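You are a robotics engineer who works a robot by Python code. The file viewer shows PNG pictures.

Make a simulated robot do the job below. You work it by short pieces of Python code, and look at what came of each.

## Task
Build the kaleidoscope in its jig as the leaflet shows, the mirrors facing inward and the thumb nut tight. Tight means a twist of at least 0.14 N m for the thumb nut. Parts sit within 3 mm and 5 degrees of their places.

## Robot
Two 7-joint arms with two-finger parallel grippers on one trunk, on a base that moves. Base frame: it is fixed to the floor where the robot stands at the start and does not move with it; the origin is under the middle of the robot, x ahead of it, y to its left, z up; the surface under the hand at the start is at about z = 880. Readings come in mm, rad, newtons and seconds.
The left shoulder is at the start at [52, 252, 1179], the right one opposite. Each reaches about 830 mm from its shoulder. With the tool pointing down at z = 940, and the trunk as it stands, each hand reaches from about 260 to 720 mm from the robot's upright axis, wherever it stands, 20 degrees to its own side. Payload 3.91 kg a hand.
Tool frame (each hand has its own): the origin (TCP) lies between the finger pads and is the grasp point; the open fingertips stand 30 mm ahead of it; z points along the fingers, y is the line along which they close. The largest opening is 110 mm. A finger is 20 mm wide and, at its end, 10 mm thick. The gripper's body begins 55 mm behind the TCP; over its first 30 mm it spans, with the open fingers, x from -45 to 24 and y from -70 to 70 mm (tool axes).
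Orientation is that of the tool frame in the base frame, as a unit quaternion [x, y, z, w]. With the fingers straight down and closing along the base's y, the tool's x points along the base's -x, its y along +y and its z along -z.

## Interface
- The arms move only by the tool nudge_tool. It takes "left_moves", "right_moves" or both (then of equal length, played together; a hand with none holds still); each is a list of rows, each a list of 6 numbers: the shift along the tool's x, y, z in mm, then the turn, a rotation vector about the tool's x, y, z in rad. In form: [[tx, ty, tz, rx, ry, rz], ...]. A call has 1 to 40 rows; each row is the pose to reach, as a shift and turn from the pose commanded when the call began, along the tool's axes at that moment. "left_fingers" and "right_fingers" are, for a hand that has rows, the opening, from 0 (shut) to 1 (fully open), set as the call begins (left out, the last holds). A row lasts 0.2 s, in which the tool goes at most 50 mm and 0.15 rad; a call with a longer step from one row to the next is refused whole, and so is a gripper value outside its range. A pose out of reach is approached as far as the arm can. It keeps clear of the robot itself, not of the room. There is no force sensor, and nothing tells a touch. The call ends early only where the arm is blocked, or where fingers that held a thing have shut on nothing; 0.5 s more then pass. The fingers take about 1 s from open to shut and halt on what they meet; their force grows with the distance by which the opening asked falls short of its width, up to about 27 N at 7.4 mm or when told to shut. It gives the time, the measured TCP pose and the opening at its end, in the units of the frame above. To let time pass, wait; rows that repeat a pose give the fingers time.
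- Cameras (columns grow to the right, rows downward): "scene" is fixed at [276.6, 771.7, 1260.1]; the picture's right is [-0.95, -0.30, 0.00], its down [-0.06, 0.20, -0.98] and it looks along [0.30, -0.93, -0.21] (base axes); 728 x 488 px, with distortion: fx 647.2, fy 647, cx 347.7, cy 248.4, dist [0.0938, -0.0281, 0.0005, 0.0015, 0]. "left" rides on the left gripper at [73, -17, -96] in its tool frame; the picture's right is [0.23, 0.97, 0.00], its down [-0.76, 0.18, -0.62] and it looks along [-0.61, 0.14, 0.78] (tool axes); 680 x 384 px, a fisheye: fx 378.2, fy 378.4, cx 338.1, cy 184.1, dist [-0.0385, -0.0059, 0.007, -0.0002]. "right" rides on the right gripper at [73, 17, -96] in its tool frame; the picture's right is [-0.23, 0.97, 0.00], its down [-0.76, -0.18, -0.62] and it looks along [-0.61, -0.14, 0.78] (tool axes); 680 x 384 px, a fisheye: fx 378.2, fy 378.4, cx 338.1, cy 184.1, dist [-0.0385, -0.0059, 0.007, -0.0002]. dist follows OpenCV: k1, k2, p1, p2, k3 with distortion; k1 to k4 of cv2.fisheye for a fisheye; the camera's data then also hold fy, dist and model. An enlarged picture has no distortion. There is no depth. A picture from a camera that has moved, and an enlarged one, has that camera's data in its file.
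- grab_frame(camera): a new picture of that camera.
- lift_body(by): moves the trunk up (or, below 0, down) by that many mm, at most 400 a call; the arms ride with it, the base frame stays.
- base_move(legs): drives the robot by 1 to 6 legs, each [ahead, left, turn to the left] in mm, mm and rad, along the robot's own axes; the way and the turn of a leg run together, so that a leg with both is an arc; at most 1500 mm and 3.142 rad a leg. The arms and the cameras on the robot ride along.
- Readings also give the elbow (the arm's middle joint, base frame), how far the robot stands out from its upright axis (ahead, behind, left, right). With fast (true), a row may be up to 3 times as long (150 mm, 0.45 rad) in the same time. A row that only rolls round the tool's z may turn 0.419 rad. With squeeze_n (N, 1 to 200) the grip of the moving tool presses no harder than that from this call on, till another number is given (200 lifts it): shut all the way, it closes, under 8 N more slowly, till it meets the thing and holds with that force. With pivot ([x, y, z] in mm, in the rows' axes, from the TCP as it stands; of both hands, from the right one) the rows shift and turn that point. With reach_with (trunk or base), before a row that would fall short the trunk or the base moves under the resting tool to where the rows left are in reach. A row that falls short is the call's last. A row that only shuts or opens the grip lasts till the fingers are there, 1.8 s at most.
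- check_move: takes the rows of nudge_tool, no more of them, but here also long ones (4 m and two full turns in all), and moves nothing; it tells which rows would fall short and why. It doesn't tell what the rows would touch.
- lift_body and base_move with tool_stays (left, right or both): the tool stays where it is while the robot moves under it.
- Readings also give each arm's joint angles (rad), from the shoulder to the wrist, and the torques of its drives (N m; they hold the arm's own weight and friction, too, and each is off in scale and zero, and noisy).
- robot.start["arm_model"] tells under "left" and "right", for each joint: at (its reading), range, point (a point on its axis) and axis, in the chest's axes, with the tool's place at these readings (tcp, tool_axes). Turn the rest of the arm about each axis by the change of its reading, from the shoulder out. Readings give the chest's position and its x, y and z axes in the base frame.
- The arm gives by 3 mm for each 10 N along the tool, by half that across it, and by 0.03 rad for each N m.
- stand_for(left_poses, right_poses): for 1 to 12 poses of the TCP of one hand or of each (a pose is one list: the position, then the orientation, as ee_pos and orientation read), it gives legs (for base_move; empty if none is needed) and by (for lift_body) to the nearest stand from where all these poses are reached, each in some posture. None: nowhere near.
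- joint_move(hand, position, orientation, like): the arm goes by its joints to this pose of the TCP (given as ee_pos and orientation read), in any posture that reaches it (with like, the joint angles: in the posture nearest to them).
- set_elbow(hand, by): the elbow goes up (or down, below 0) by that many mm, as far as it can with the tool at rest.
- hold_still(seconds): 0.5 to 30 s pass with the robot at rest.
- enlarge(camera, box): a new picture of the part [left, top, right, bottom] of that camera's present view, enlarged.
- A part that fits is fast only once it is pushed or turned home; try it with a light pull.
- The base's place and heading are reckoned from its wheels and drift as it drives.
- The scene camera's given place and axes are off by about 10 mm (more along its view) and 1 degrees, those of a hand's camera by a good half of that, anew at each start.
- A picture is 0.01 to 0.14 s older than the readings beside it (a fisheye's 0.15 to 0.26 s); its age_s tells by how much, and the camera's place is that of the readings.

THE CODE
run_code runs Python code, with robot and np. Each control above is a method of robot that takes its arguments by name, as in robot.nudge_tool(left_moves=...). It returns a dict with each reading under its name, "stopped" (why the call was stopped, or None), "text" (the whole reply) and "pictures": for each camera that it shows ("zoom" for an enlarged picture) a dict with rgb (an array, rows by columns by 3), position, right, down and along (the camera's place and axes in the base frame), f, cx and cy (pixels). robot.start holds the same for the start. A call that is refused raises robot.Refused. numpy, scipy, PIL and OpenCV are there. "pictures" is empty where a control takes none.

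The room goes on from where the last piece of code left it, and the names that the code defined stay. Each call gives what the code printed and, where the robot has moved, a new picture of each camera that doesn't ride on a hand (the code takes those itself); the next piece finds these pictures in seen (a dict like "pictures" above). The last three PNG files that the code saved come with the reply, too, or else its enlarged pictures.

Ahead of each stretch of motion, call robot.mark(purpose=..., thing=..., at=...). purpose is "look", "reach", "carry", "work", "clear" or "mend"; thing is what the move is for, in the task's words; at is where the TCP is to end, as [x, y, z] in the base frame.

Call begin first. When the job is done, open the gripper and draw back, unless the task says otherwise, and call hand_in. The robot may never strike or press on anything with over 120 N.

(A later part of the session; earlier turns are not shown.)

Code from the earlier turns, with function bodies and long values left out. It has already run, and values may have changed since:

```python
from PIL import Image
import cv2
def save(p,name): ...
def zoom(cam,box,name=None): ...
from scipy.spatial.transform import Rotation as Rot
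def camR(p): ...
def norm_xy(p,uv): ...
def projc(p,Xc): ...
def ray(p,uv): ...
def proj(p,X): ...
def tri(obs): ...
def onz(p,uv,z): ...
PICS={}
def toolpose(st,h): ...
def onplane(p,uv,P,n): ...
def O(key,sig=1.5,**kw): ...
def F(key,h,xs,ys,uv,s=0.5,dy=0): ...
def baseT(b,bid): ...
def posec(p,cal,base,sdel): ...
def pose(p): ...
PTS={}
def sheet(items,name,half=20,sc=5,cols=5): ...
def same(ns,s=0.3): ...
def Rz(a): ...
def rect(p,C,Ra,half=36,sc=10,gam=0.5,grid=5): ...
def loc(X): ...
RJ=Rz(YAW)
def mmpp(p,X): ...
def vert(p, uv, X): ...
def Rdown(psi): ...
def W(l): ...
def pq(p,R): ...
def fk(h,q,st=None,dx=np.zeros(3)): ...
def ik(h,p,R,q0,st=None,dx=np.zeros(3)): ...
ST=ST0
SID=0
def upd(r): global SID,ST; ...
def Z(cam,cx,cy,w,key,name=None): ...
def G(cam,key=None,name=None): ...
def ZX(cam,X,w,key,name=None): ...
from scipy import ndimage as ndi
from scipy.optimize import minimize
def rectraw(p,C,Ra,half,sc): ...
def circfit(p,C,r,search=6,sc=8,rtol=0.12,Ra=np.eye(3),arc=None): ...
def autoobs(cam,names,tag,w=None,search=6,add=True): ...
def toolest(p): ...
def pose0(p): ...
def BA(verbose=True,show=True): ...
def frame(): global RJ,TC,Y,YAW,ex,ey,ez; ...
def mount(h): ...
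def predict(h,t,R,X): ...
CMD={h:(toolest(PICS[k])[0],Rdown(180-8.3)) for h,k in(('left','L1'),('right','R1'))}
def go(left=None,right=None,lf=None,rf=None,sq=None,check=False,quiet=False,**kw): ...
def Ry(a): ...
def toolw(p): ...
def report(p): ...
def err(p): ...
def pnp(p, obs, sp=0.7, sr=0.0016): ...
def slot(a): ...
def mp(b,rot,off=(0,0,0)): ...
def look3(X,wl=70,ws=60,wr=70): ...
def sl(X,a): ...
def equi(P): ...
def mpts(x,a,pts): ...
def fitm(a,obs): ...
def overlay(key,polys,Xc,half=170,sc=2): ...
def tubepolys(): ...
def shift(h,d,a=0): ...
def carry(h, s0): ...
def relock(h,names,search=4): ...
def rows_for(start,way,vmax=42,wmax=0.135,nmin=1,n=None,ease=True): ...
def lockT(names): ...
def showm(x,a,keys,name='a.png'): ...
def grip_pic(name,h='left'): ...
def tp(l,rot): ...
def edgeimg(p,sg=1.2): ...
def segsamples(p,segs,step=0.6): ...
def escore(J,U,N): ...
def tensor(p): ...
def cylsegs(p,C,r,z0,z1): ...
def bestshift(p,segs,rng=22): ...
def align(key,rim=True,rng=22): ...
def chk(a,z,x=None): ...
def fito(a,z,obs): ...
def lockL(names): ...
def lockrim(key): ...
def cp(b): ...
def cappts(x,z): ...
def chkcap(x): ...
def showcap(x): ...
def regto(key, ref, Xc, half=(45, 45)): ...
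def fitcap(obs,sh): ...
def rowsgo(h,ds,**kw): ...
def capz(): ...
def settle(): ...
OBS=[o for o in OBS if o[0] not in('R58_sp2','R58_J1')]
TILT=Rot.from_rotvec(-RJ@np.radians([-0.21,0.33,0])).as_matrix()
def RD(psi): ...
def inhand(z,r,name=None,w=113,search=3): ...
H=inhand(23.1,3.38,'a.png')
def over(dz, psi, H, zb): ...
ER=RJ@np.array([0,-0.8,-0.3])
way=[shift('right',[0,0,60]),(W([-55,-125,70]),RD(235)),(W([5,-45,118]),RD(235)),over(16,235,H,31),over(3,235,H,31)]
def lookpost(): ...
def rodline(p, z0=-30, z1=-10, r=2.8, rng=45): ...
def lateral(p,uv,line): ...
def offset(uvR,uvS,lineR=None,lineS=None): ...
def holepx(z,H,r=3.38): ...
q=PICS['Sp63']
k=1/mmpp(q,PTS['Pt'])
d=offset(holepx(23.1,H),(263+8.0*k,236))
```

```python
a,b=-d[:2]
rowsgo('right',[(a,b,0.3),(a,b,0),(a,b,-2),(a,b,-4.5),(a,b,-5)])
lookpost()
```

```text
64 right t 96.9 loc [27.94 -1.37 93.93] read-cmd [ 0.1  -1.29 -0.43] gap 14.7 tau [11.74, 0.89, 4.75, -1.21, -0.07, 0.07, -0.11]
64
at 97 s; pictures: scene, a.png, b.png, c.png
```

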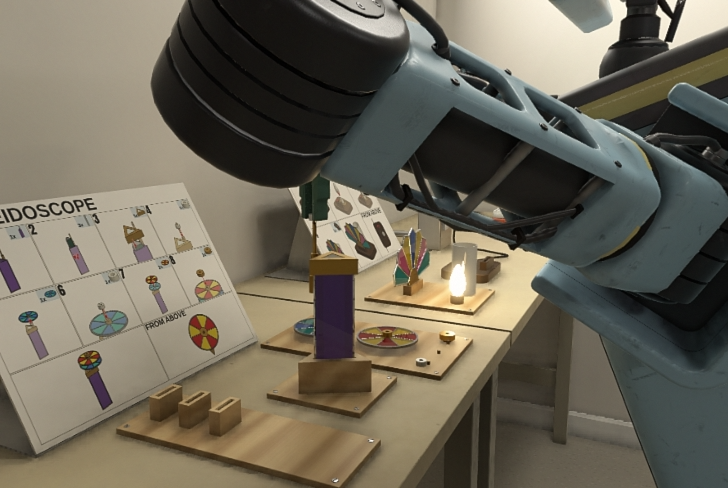

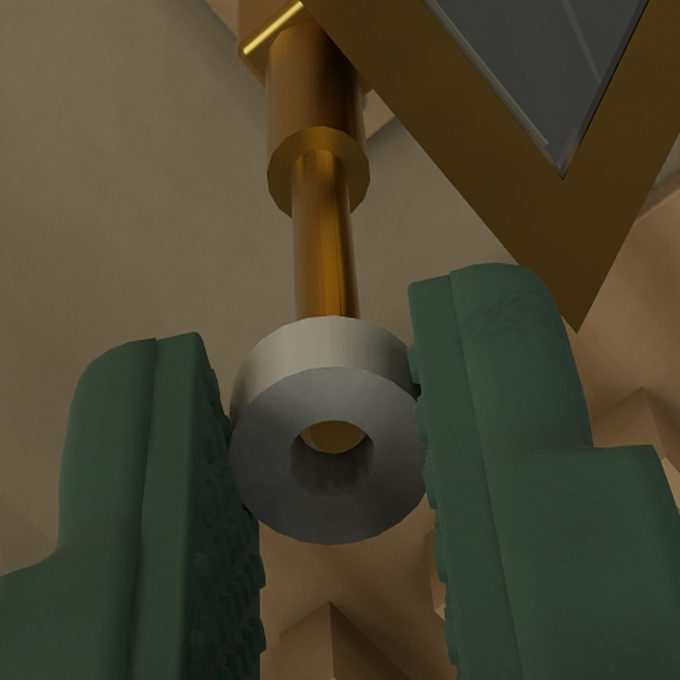

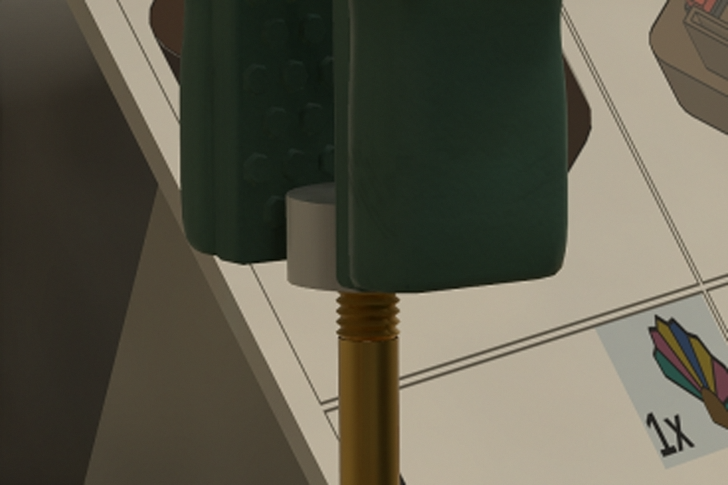

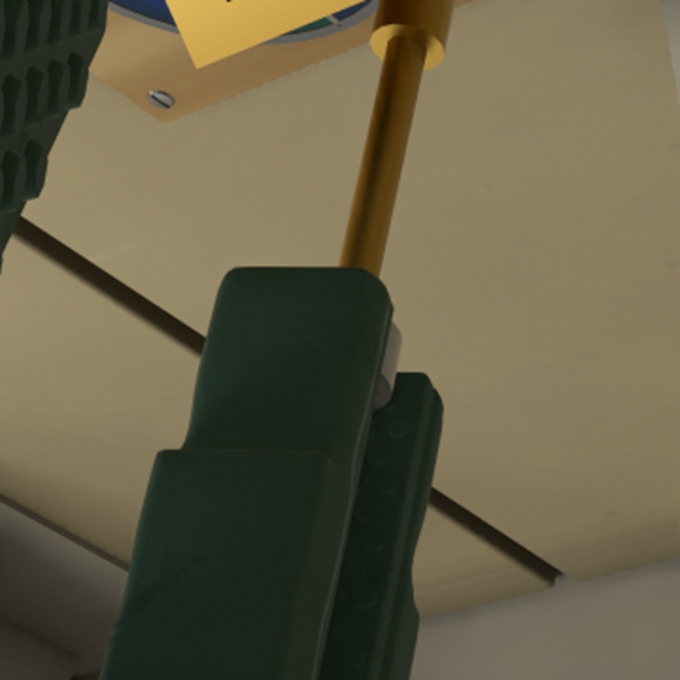

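```python
go(right=[shift('right',[0.35,0.25,-6]),shift('right',[0.35,0.25,-45.3])],vmax=13)
print('axle-centred command',loc(CMD['right'][0]+Rdown(235)@[H[0],H[1],0]))
AX=CMD['right'][0]+Rdown(235)@[H[0],H[1],0]
ZX('scene',PTS['Ps'],60,'S'+str(SID),'a.png')
robot.mark(purpose='clear',thing='first spacer',at=W([29,0,108]).round().tolist())
go(right=[CMD['right']],rf=27)
go(right=[shift('right',[0,0,60])],vmax=30,ease=False)
s=str(SID); ZX('scene',PTS['Ps']+[0,0,20],90,'S'+s,'b.png'); G('right','R'+s); ZX('right',PTS['Pt']-[0,0,12],130,'Rp'+s,'c.png');
```

```text
65 right t 98.2 loc [28.56 -0.78 48.83] read-cmd [ 0.37 -0.94 -0.23] [-0.05  0.3  -0.08] gap 14.7 
   q [2.182, 0.11, -1.503, 1.452, 1.777, -1.686, 0.26] tau [12.24, 0.71, 4.93, -0.47, -0.09, 0.1, -0.08] chest [143.5, -12.3, 1186.7]
axle-centred command [28.19 -0.23 49.06]
66 right t 98.8 loc [28.56 -0.78 48.73] read-cmd [ 0.37 -0.94 -0.33] [-0.05  0.3  -0.08] gap 27.0 
   q [2.182, 0.11, -1.503, 1.452, 1.777, -1.686, 0.26] tau [12.14, 0.28, 4.96, -0.59, 0.02, 0.06, -0.06] chest [143.5, -12.3, 1186.7]
67 right t 99.7 loc [ 27.76   1.23 108.13] read-cmd [-0.42  1.06 -0.93] [-0.21  0.33 -0.08] gap 27.0 
   q [2.278, 0.082, -1.456, 1.361, 1.855, -1.768, 0.222] tau [12.1, 0.67, 4.94, -1.33, 0.07, 0.07, -0.06] chest [143.4, -12.3, 1187.2]
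at 100 s; pictures: scene, a.png, b.png, c.png
```

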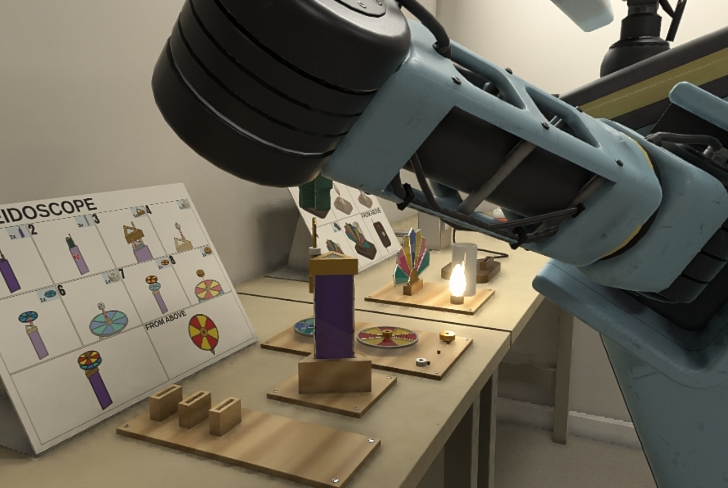

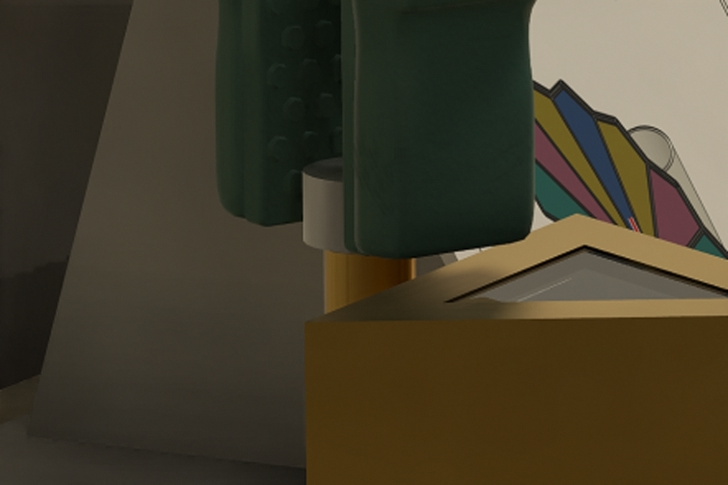

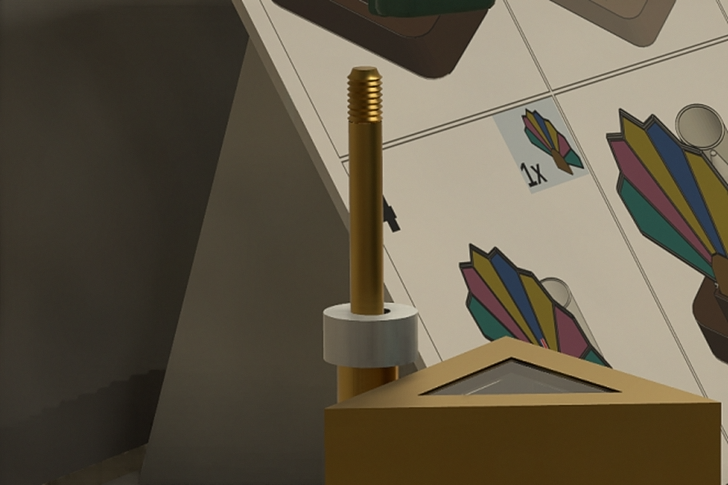

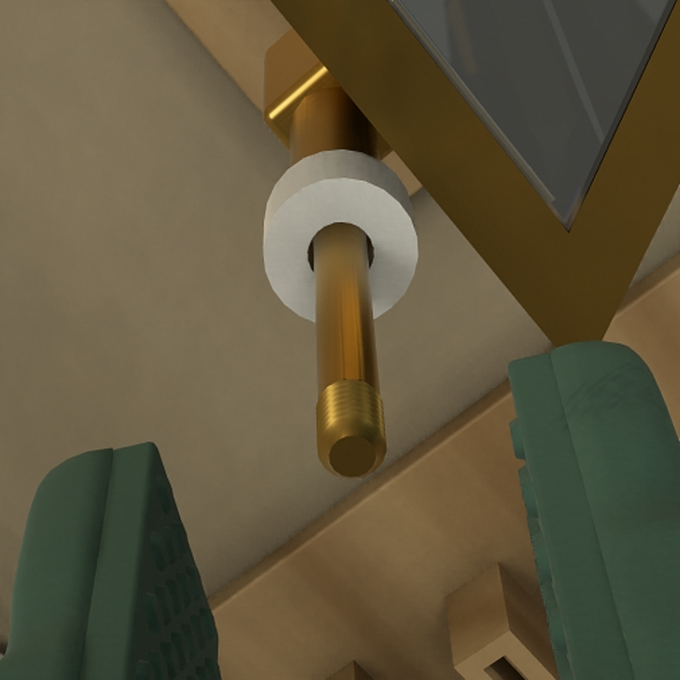

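```python
robot.mark(purpose='reach',thing='blue and green wheel',at=(PTS['blue']+[0,0,23.5]).round().tolist())
ER=RJ@np.array([0,-0.8,-1.0])
way=[(W([70,-90,90]),RD(235)),(PTS['blue']+[0,0,130]-ER,RD(235)),(PTS['blue']+[0,0,40]-ER,RD(235))]
r=go(right=way,vmax=38); print(r['right_elbow']); settle()
s=str(SID); G('right','R'+s,'c.png'); ZX('right',PTS['blue']+[0,0,5],130,'Rs'+s,'a.png'); ZX('scene',PTS['blue']+[0,0,8],70,'S'+s,'b.png')
it=autoobs('right',['blue','W3','W4','red'],'R'+s,w=113,search=4,add=False); print(s)
```

```text
68 right t 102.5 loc [ 114.43 -186.86 -106.57] read-cmd [-1.01 -3.13  0.61] [-0.14  0.24 -0.08] gap 27.0 
   q [1.925, 0.508, -1.627, 1.473, 1.543, -1.492, -0.134] tau [13.12, -0.58, 5.49, 0.45, 0.01, 0.07, -0.08] chest [144.3, -11.6, 1185.0]
[405.9, -440.9, 1164.0]
R69_blue [-1.18 -0.29] 3.42 0.43
R69_W3 [-0.37  0.02] 3.19 0.34
R69_W4 [-0.29 -0.56] 3.17 0.44
red out
69
at 103 s; pictures: scene, c.png, a.png, b.png
```

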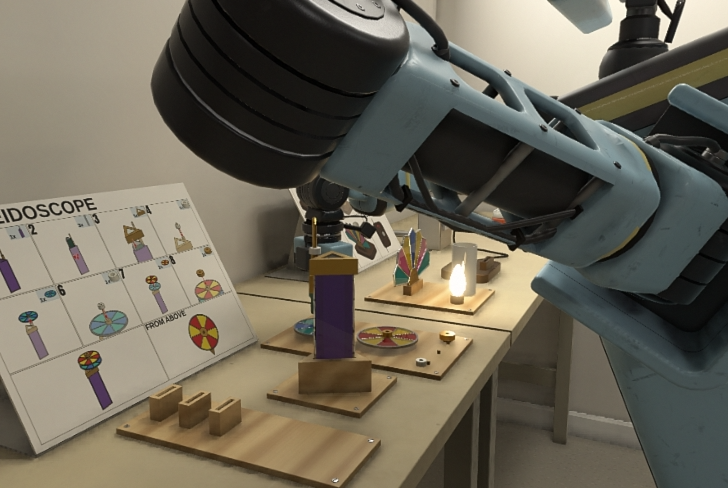

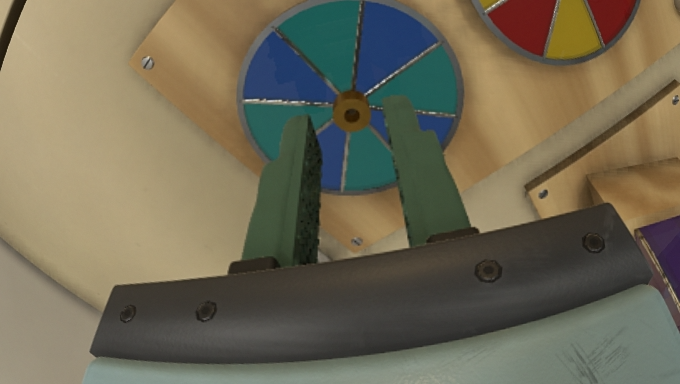

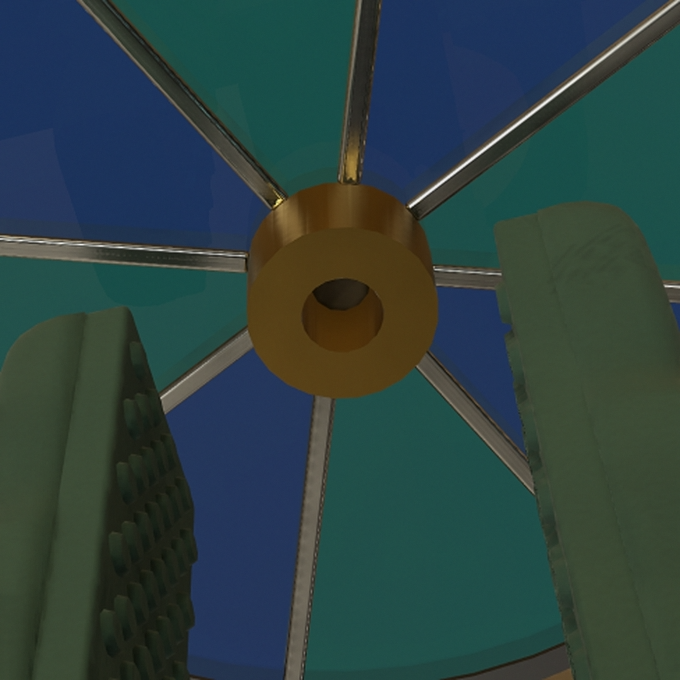

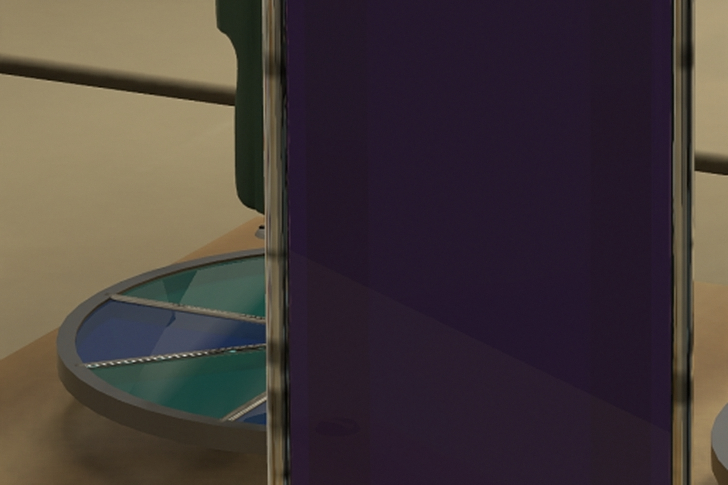

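```python
it=autoobs('right',['blue','W3','W4','J1'],'R69',w=113,search=2.5)
BA(verbose=False); frame(); report(PICS['R69'])
p=PICS['Rs69']; t,R=toolw(p); print((PTS['blue']-t)@R,PTS['blue'],PTS['red'])
for k,n,uv,s in OBS:
    if n=='blue' or k.startswith('R69'): print(k,n,proj(PICS[k],PTS[n])[0]-uv)
X,rr,sc_,uv=circfit(p,PTS['blue'],7.9,2,sc=12,rtol=0.05); print(X,rr)
for uv in [(351,184),(246,262),(435,275),(281,204),(413,211)]:
    zs=np.arange(0,12,0.05); print(zs[np.argmin([abs(np.linalg.norm((onz(p,uv,X[2]-z)-X)[:2])-rr) for z in zs])])
```

```text
R69_blue [-1.18 -0.29] 3.42 0.43
R69_W3 [-0.37  0.02] 3.19 0.34
R69_W4 [-0.29 -0.56] 3.17 0.44
R69_J1 [-0.75 -0.3 ] 3.15 0.42

TC [ 552.38  -38.88 1056.92] yaw -8.30014334831993
right seen [ 114.94 -185.52 -107.29] seen-cmd [-0.65 -1.92 -0.06] [-0.18  0.28 -0.03]
[-0.69  0.49 40.44] [ 639.37 -238.18  909.19] [ 520.91 -220.68  909.11]
R1_blue blue [ 0.6  -1.41]
ZR2 blue [0.49 0.15]
R2_blue blue [-0.33 -1.11]
R10_blue blue [-0.5  -1.33]
R69_blue blue [-0.46  1.17]
R69_W3 W3 [ 0.03 -0.49]
R69_W4 W4 [ 0.56 -0.88]
R69_J1 J1 [ 0.16 -0.36]
[ 639.27 -238.19  909.19] 7.963542168735934
8.15
9.3
4.05
8.05
9.35
at 103 s; pictures: 703_zoom.png, 704_zoom.png, 705_zoom.png
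```

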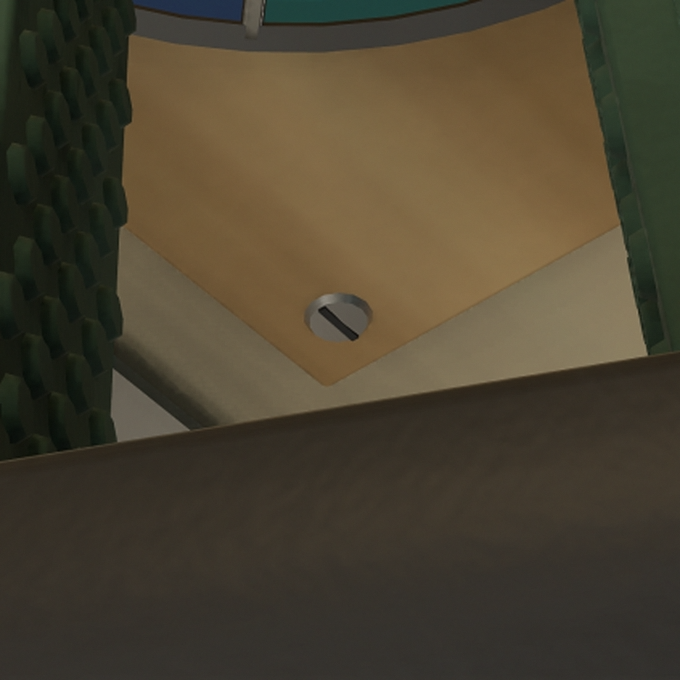

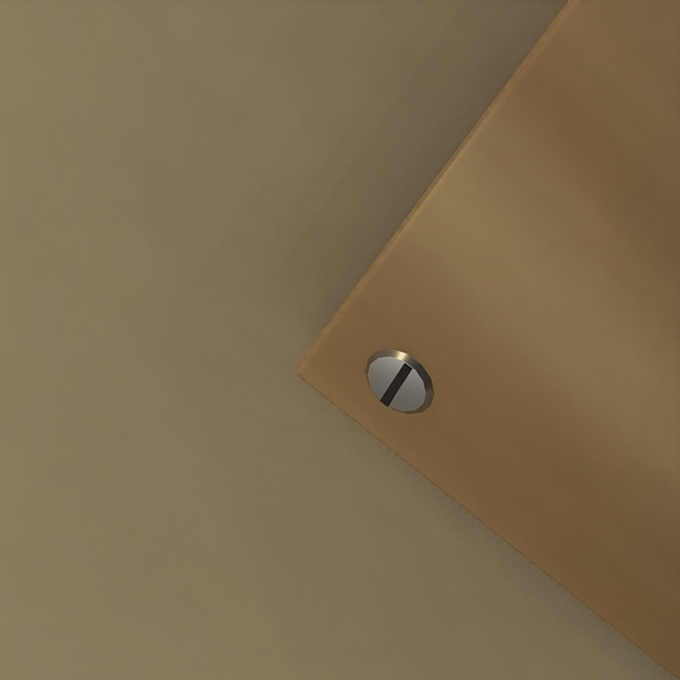

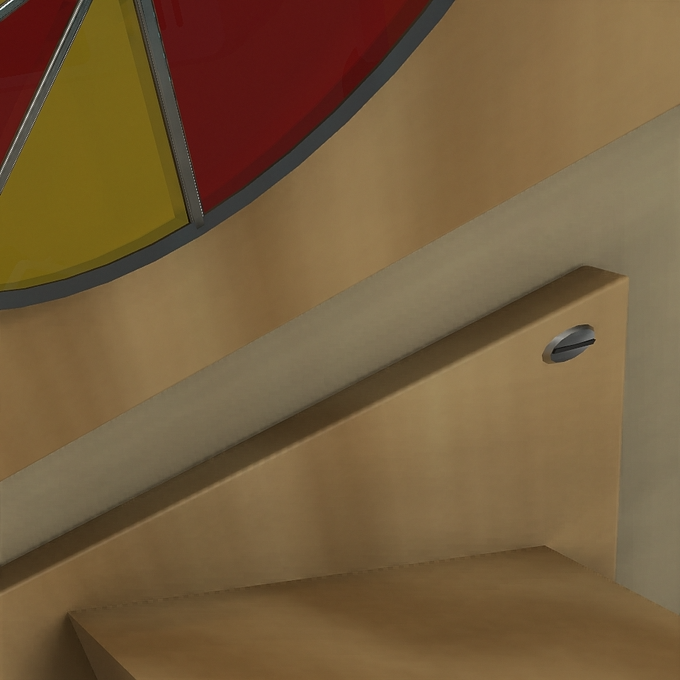

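```python
ER=err(PICS['R69'])
go(right=[(PTS['blue']+[0,0,33]-ER,RD(235)),(PTS['blue']+[0,0,23.1]-ER,RD(235))],n=4)
go(right=[CMD['right']],rf=0,sq=16,nmin=3)
H0=inhand(23.1,3.4)
robot.mark(purpose='carry',thing='blue and green wheel',at=(PTS['Ps']+[0,0,43]).round().tolist())
go(right=[shift('right',[0,0,16])],n=5)
H=inhand(23.1,3.4,'a.png'); ZX('scene',PTS['blue']+[0,0,8],70,'S'+str(SID),'b.png'); save(PICS['R'+str(SID)],'c.png')
```

```text
70 right t 104.0 loc [ 114.37 -183.93 -124.32] read-cmd [-1.13 -1.2   0.25] [-0.05  0.3  -0.08] gap 27.0 
   q [1.895, 0.501, -1.634, 1.463, 1.522, -1.468, -0.136] tau [12.88, -0.95, 5.16, 0.5, -0.09, 0.12, -0.08] chest [144.4, -11.5, 1185.0]
71 right t 105.3 loc [ 114.25 -183.75 -124.32] read-cmd [-1.26 -1.02  0.25] [-0.4   0.2  -0.13] gap 14.7 
   q [1.895, 0.499, -1.635, 1.464, 1.518, -1.47, -0.134] tau [13.07, -0.35, 4.96, 0.62, -0.07, 0.09, -0.07] chest [144.4, -11.7, 1185.0]
hole in tool [ 0.58 -0.22 23.1 ] r 3.4 0.49 [328.6  345.55]
72 right t 106.4 loc [ 115.15 -184.43 -109.22] read-cmd [-0.35 -1.69 -0.65] [-0.49  0.13 -0.13] gap 14.7 
   q [1.927, 0.504, -1.639, 1.47, 1.545, -1.484, -0.134] tau [13.66, -0.66, 5.39, 0.51, 0.05, 0.03, -0.13] chest [143.2, -13.3, 1185.4]
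hole in tool [ 0.57 -0.22 23.1 ] r 3.39 0.46 [328.55 345.71]
at 106 s; pictures: scene, a.png, b.png, c.png
```

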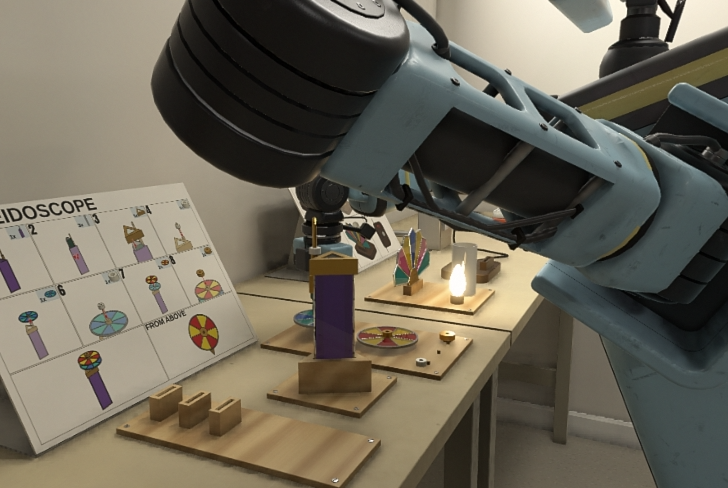

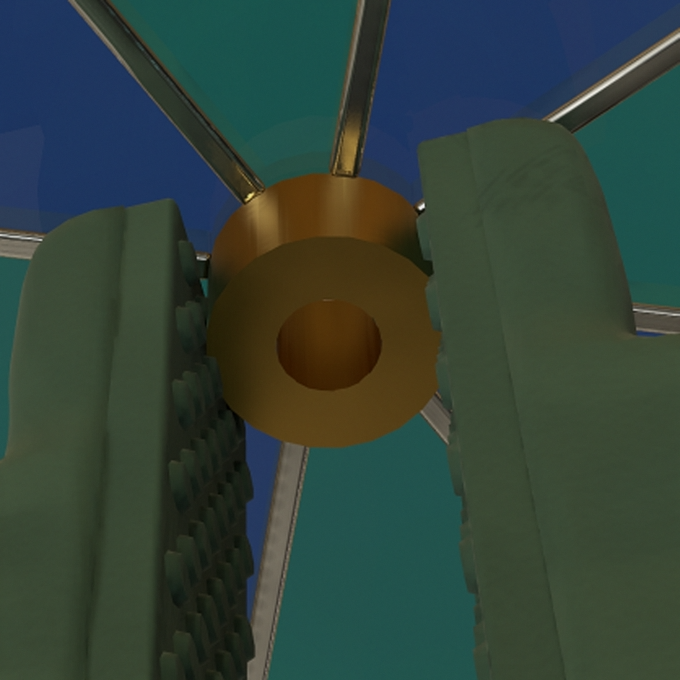

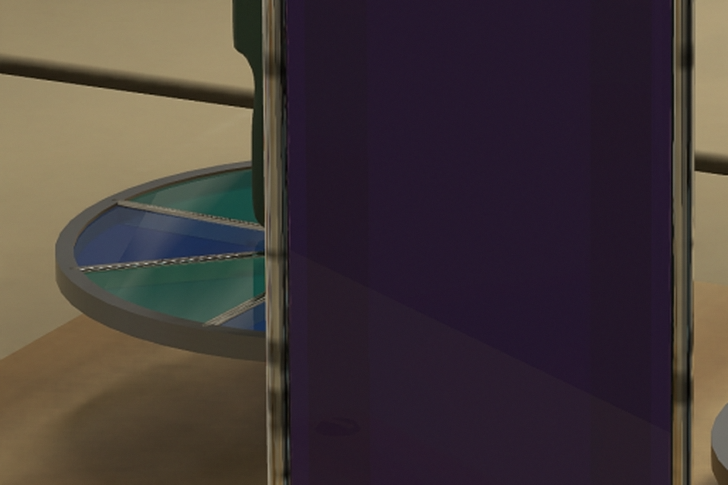

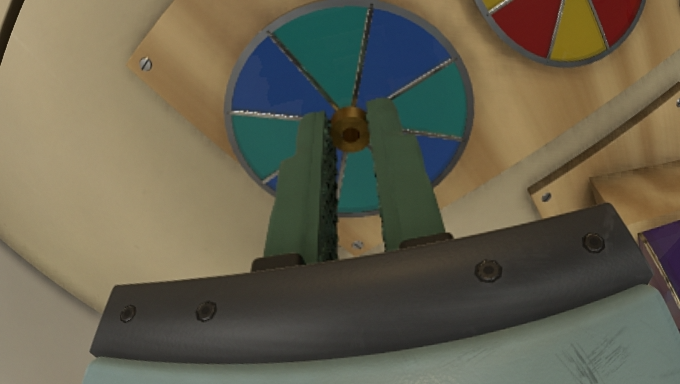

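```python
def over(dz,psi,H,zb):
    R=Rdown(psi); return np.r_[AX[:2],PTS['Pt'][2]+2.0+dz]-R@np.array([H[0],H[1],zb]),RD(psi)
way=[shift('right',[0,0,70]),(W([85,-135,85]),RD(235)),(W([55,-70,122]),RD(235)),over(16,235,H,35.1),over(2.5,235,H,35.1)]
go(right=way,vmax=26); settle(); lookpost(); ZX('scene',PTS['Pt'],100,'Sw'+str(SID),'c.png');
```

```text
73 right t 110.1 loc [ 27.15  -0.3  103.88] read-cmd [-1.16 -0.77 -0.8 ] [-0.49  0.13 -0.13] gap 14.7 
   q [2.267, 0.086, -1.456, 1.37, 1.843, -1.768, 0.227] tau [12.16, 1.34, 4.82, -0.64, -0.01, 0.14, -0.07] chest [143.2, -12.6, 1188.2]
74
at 111 s; pictures: scene, a.png, b.png, c.png
```

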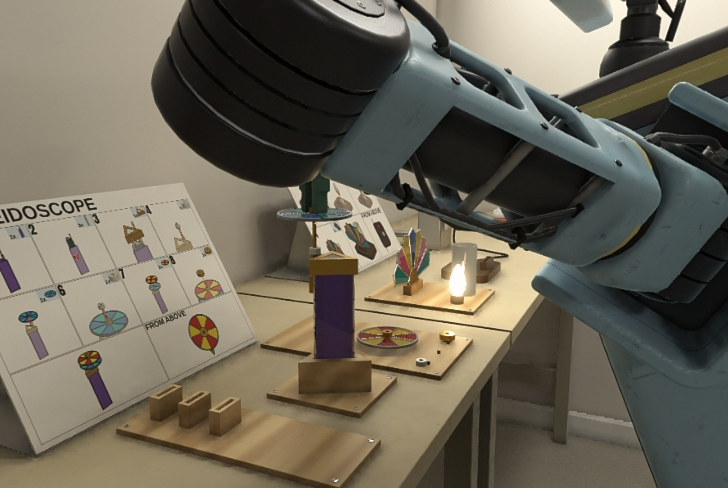

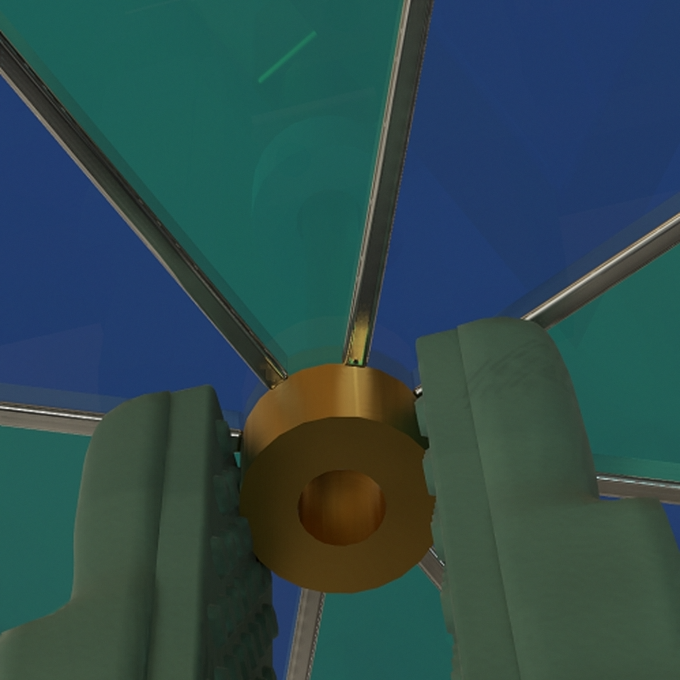

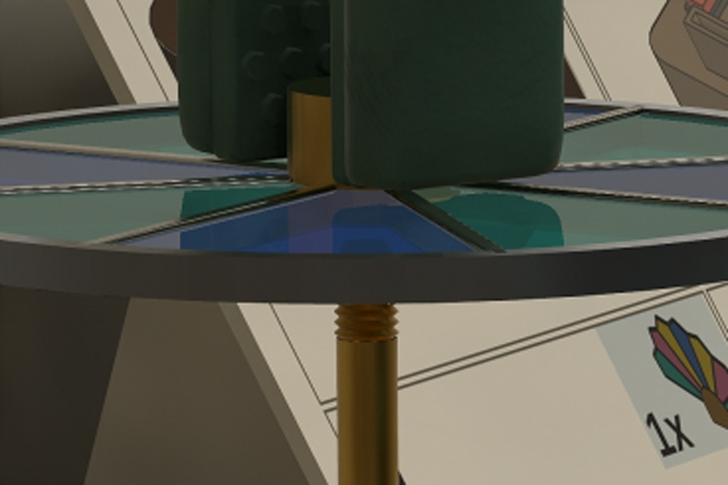

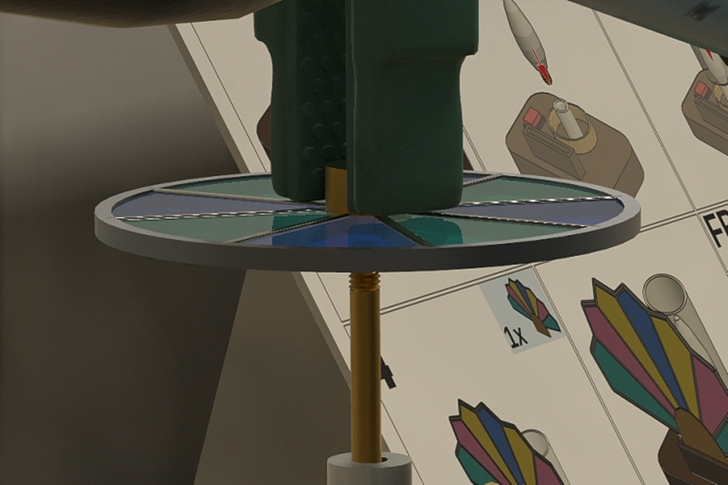

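```python
s=str(SID); p=PICS['Rp'+s]
def enhance(p,n=4):
    ims=[p['rgb'].astype(float)]+[ZX('right',PTS['Pt']-[0,0,12],130,'tmp')['rgb'].astype(float) for i in range(n-1)]
    g=ndi.gaussian_filter(np.mean(ims,0)@[0.6,0.3,0.1],1.2); bg=ndi.median_filter(g[::4,::4],25); bg=cv2.resize(bg,g.shape[::-1])
    return np.clip(128+(g-ndi.gaussian_filter(bg,4))*22,0,255).astype(np.uint8)
e=enhance(p); t=np.dstack([e]*3)
for A_,B_ in cylsegs(p,PTS['Pt'],2.8,PTS['Pt'][2]-41,PTS['Pt'][2]-10):
    for q in proj(p,np.linspace(A_,B_,6)): cv2.circle(t,(int(round(q[0])),int(round(q[1]))),1,(255,0,0),-1)
Image.fromarray(t).save('a.png'); print(holepx(23.1,H),proj(p,[PTS['Pt']+[0,0,z] for z in(-41,-20,14.5)]))
```

```text
hole [ 0.54 -0.21 23.1 ] 3.41 [341.34 507.66]
[341.34 507.66] [[327.57 230.23]
 [332.52 321.92]
 [343.11 518.16]]
at 111 s; pictures: a.png
```

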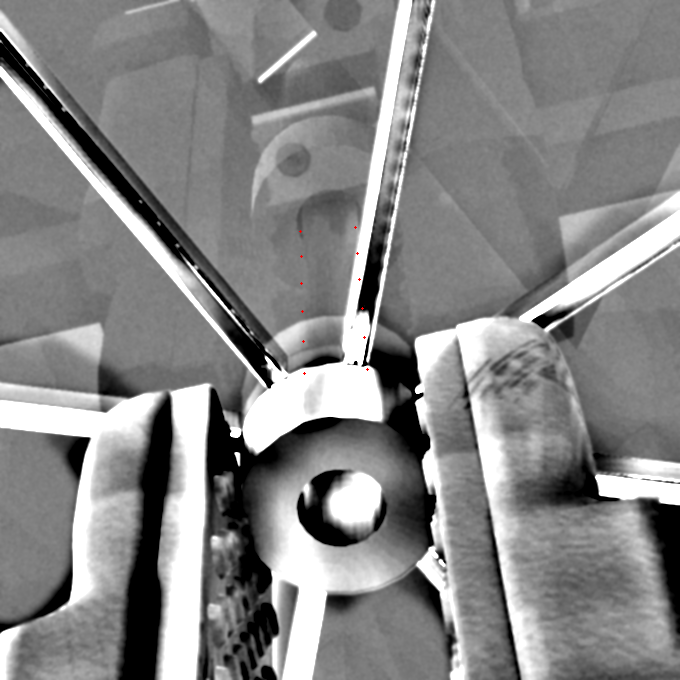

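```python
d=offset((341.3,507.7),(372.5,140),lineR=[(331.1,230.2),(336.4,321.9)])
print('hub top above tip',vert(PICS['Sp74'],(373,89),PTS['Pt'])[2]-PTS['Pt'][2])
a,b=-0.8*d[:2]
rowsgo('right',[(a,b,-0.3),(a,b,-2),(a,b,-4),(a,b,-6.5),(a,b,-7)])
lookpost(); ZX('scene',PTS['Pt'],100,'Sw'+str(SID),'c.png');
```

```text
lines [331.1 230.2 336.4 321.9] [366.99 413.7  365.87 307.09] lateral 0.46 0.78 part - axle (jig axes) [-0.26 -1.13  0.  ]
hub top above tip 14.53735361870531
75 right t 111.9 loc [29.02  0.07 96.08] read-cmd [ 0.5 -1.3 -1.6] gap 14.7 tau [12.28, 1.12, 4.99, -0.56, -0.07, 0.11, -0.04]
75
at 112 s; pictures: scene, a.png, b.png, c.png
```

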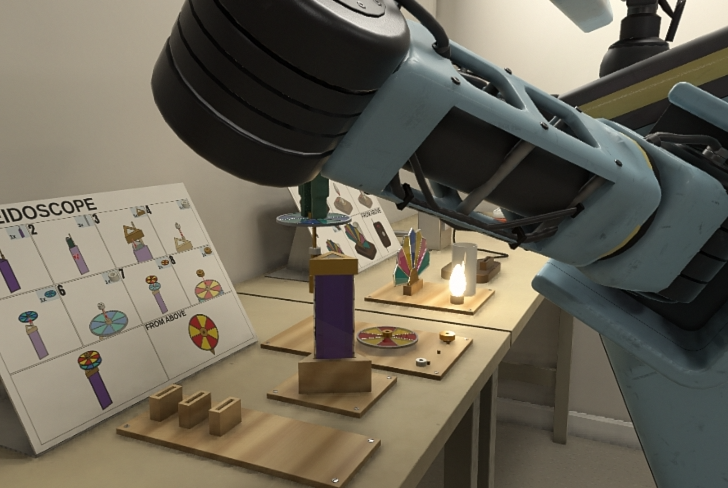

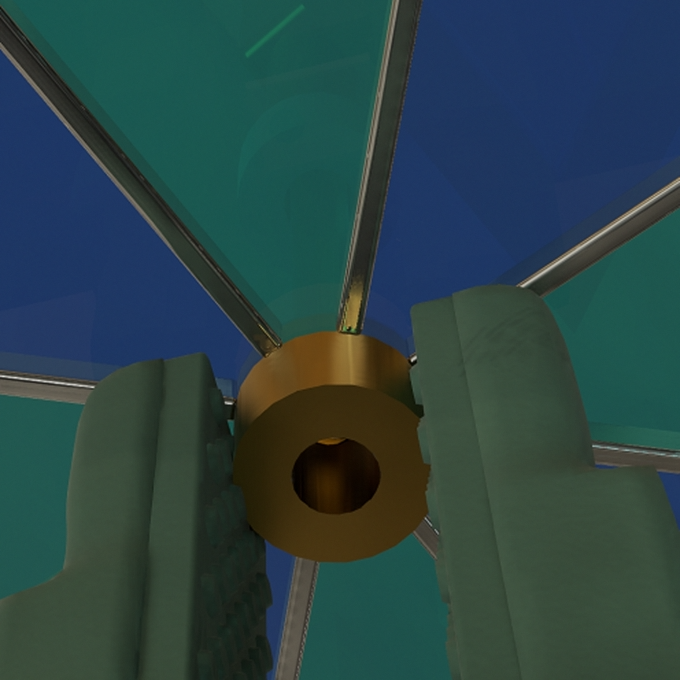

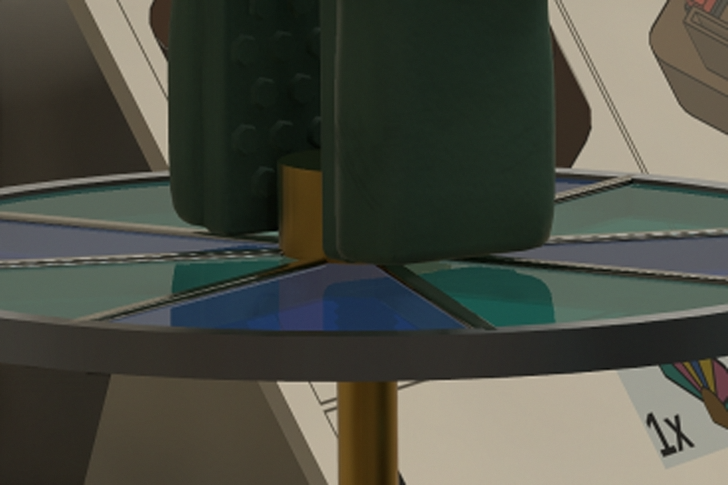

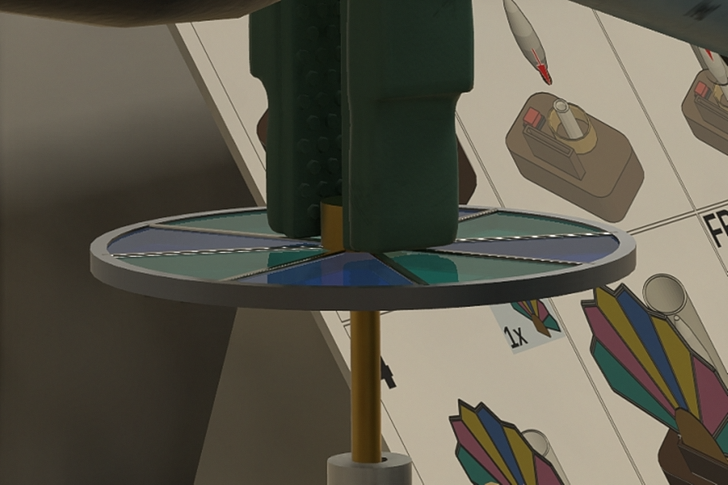

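```python
go(right=[shift('right',[0,-0.2,-36.8])],vmax=12)
AX=CMD['right'][0]+Rdown(235)@[H[0],H[1],0]; print(loc(AX))
robot.mark(purpose='clear',thing='blue and green wheel',at=W([29,0,108]).round().tolist())
go(right=[CMD['right']],rf=27)
robot.mark(purpose='reach',thing='second spacer',at=(PTS['sp2']+[0,0,23]).round().tolist())
ER=RJ@np.array([-0.24,-1.35,-0.36])
way=[shift('right',[0,0,52]),(W([-20,-60,118]),RD(230)),(W([-85,-125,60]),RD(218)),(PTS['sp2']+[0,0,100]-ER,RD(214)),(PTS['sp2']+[0,0,40]-ER,RD(214))]
go(right=way,vmax=36); settle()
s=str(SID); G('right','R'+s); ZX('right',PTS['sp2']+[0,0,5],130,'Rs'+s,'a.png'); ZX('scene',PTS['sp2']+[0,0,8],70,'S'+s,'b.png'); ZX('scene',PTS['Ps']+[0,0,20],110,'St'+s,'c.png')
it=autoobs('right',['sp2','W2','red','J1','W3','J2'],'R'+s,w=113,search=3,add=False); print(s)
```

```text
76 right t 113.3 loc [27.67  0.28 59.38] read-cmd [-0.85 -0.89 -1.5 ] [-0.49  0.13 -0.13] gap 14.7 
   q [2.204, 0.103, -1.504, 1.436, 1.796, -1.695, 0.251] tau [12.19, 0.88, 5.23, -0.99, -0.13, 0.14, -0.16] chest [143.1, -13.4, 1188.3]
[28.46  0.56 60.88]
77 right t 113.9 loc [27.79  0.19 59.08] read-cmd [-0.73 -0.98 -1.8 ] [-0.42  0.04 -0.13] gap 26.3 
   q [2.203, 0.103, -1.504, 1.436, 1.796, -1.695, 0.251] tau [12.48, 0.43, 4.95, -0.77, 0.05, 0.06, -0.07] chest [143.0, -13.4, 1188.3]
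78 right t 117.2 loc [ -86.4  -122.47 -121.62] read-cmd [-0.99 -1.82 -0.44] [-0.27  0.18  0.08] gap 26.3 
   q [1.958, 0.527, -1.751, 2.187, 1.463, -1.428, 0.93] tau [10.13, -0.5, 4.81, 1.28, -0.07, 0.11, -0.08] chest [143.2, -13.4, 1187.9]
R79_sp2 [0.01 0.02] 3.39 0.53
R79_W2 [0.13 0.5 ] 3.17 0.38
R79_red [ 0.15 -0.17] 3.41 0.69
R79_J1 [ 0.2  -0.56] 3.3 0.08
R79_W3 [ 0.35 -2.51] 3.35 0.09
R79_J2 [-2.45 -1.92] 3.31 0.09
79
at 118 s; pictures: scene, a.png, b.png, c.png
```

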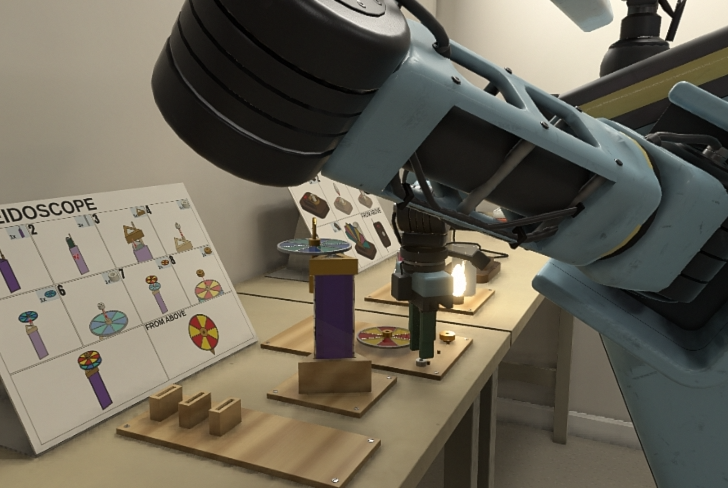

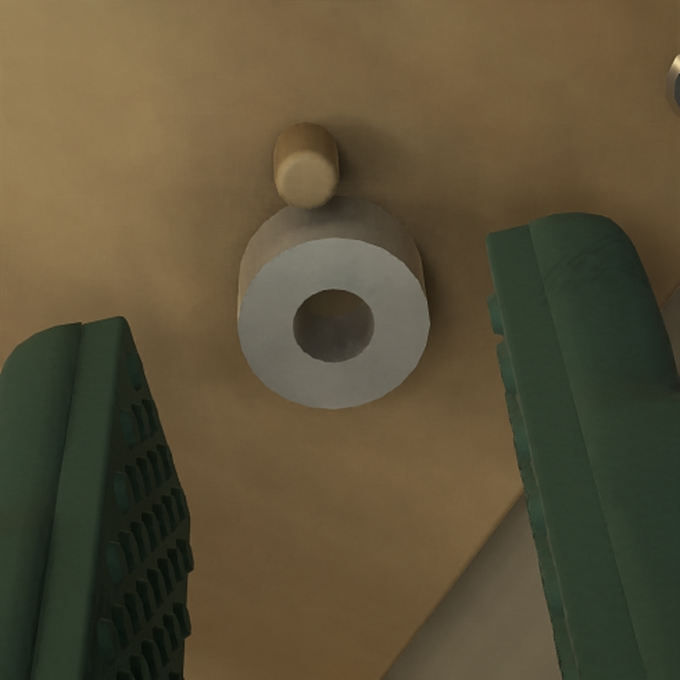

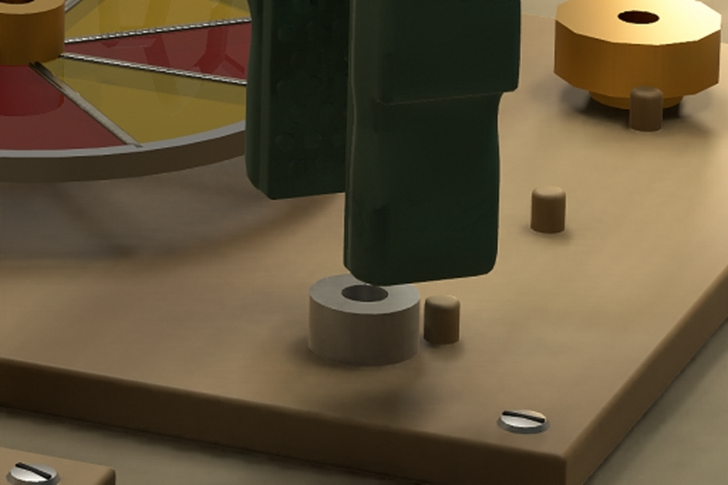

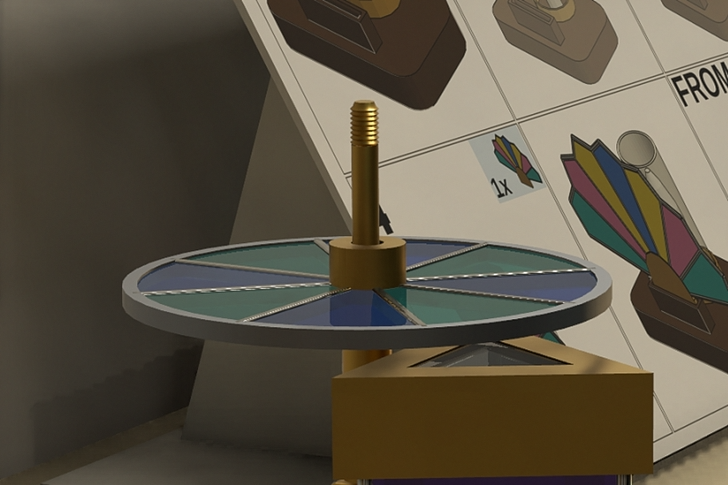

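```python
print('blue hub top',vert(PICS['St79'],(367,243),PTS['Pt'])[2]-PTS['Pt'][2])
pnp(PICS['R79'],[(k,PTS[k.split('_')[1]],uv_) for k,_,uv_,_ in it[:3]]); report(PICS['R79'])
t,R=toolw(PICS['R79']); print(proj(PICS['S79'],t+R@[-10,-13.95,30]),(272,199),(PTS['sp2']-t)@R)
ER=err(PICS['R79'])
go(right=[(PTS['sp2']+[0,0,33]-ER,RD(214)),(PTS['sp2']+[0,0,23.1]-ER,RD(214))],n=4)
go(right=[CMD['right']],rf=0,sq=12,nmin=3)
assert 13.5<ST['right_finger_gap']<16.5
H=inhand(23.1,3.4)
robot.mark(purpose='carry',thing='second spacer',at=(PTS['Ps']+[0,0,51]).round().tolist())
AX=W([28.5,0.3,60])
way=[shift('right',[0,0,70]),(W([-75,-125,75]),RD(225)),(W([-10,-55,120]),RD(235)),over(16,235,H,31),over(2.5,235,H,31)]
go(right=way,vmax=32); settle(); lookpost()
```

```text
blue hub top -29.55268283689952
pnp [ 0.13 -0.06 -0.41] [-0.04 -0.02  0.08] res [ 0.95  0.96 -1.27 -1.33  0.12  0.13]
right seen [ -85.84 -122.51 -121.61] seen-cmd [-0.43 -1.86 -0.43] [-0.36  0.11  0.19]
[[266.68 201.27]] (272, 199) [-0.44  0.42 39.93]
80 right t 118.7 loc [ -86.04 -120.8  -137.92] read-cmd [-0.82 -0.66  0.08] [-0.37  0.13 -0.03] gap 26.3 
   q [1.925, 0.518, -1.772, 2.171, 1.417, -1.41, 0.93] tau [10.08, -1.33, 4.79, 1.33, 0.0, 0.14, -0.09] chest [143.1, -13.4, 1187.9]
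81 right t 120.3 loc [ -86.84 -121.53 -139.42] read-cmd [-1.63 -1.38 -1.42] [-0.27  0.18  0.08] gap 15.5 
   q [1.925, 0.52, -1.772, 2.175, 1.415, -1.41, 0.932] tau [10.16, -1.05, 4.73, 1.13, 0.03, 0.09, -0.06] chest [143.1, -13.4, 1187.9]
hole in tool [ 0.34 -0.25 23.1 ] r 3.39 0.41 [328.82 348.78]
82 right t 123.5 loc [26.55  1.73 98.78] read-cmd [-1.88  1.01 -1.8 ] [-0.26  0.01 -0.08] gap 15.5 
   q [2.262, 0.087, -1.468, 1.379, 1.843, -1.751, 0.229] tau [12.13, 1.19, 4.69, -0.74, -0.07, 0.16, -0.04] chest [142.8, -13.5, 1188.7]
83
at 124 s; pictures: scene, a.png, b.png, c.png
```

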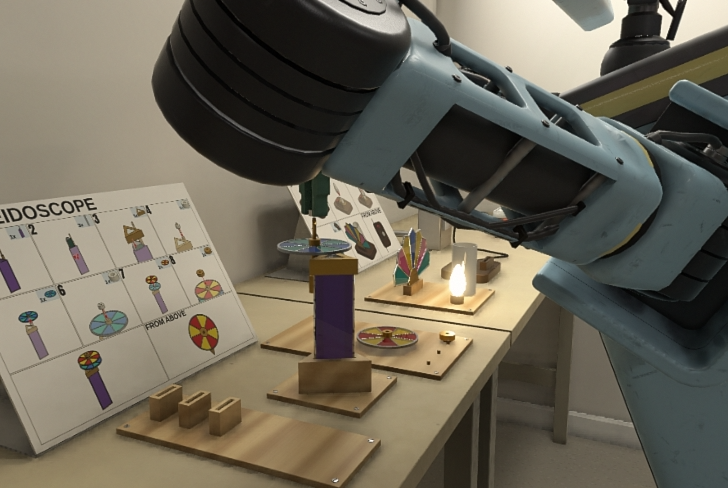

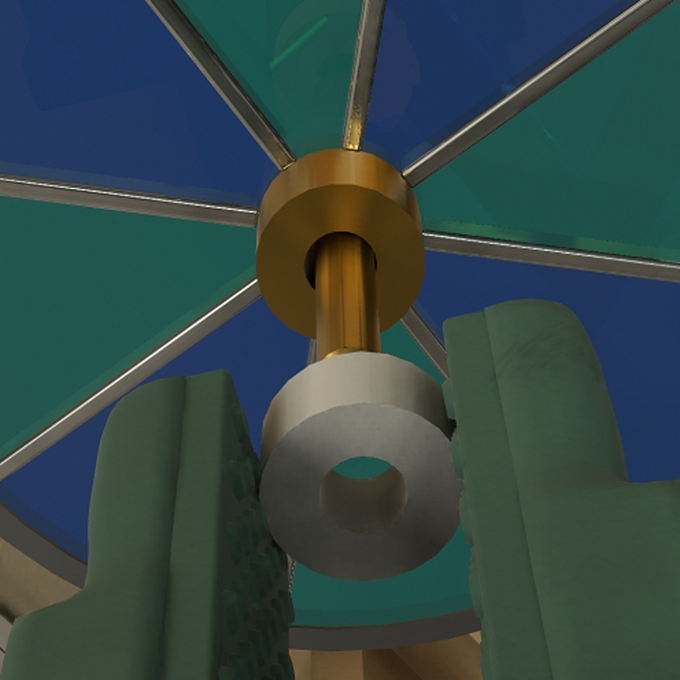

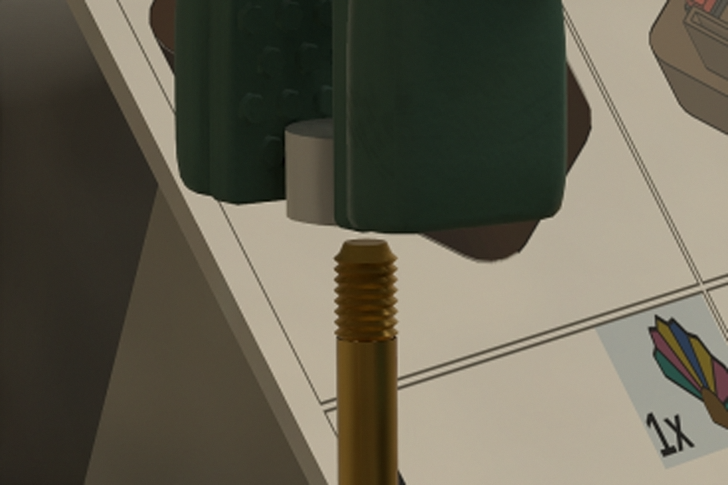

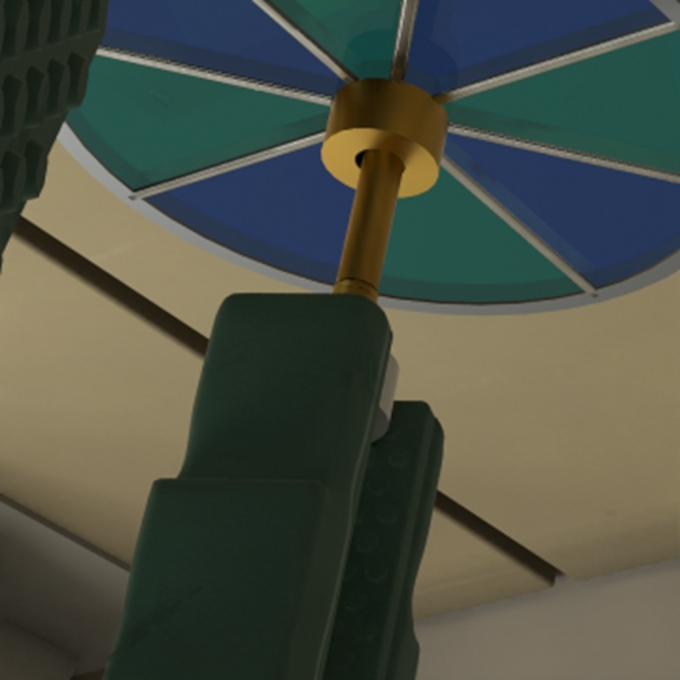

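```python
def rodline2(p,z0,z1):
    l=rodline(p,z0,z1,rng=25); v=proj(p,[PTS['Pt']+[0,0,z0],PTS['Pt']+[0,0,z1]]); dd=(l-v).mean(0); k=np.array([1/mmpp(p,PTS['Pt']+[0,0,z]) for z in(z0,z1)]); return v+np.outer(k/k.mean(),dd)
d=offset(holepx(23.1,H),(285.5+85,216),lineR=rodline2(PICS['Rp83'],-26,-12))
gap=vert(PICS['Sp83'],(371,216),PTS['Pt'])[2]-PTS['Pt'][2]; print(gap)
assert np.abs(d).max()<1.6
a,b=-0.8*d[:2]
rowsgo('right',[(a,b,-0.3),(a,b,-2),(a,b,-4),(a,b,-6.5),(a,b,-7)])
lookpost()
```

```text
hole [ 0.35 -0.28 23.1 ] 3.34 [362.25 494.12]
lines [345.51 285.97 348.77 357.14] [366.76 413.71 365.65 307.09] lateral -0.55 0.54 part - axle (jig axes) [-0.65  0.06  0.  ]
2.6466902675995243
84 right t 125.2 loc [28.52  0.71 92.98] read-cmd [-0.43  0.04 -0.6 ] gap 15.5 tau [12.2, 1.34, 5.05, -1.14, -0.04, 0.13, -0.05]
84
at 125 s; pictures: scene, a.png, b.png, c.png
```

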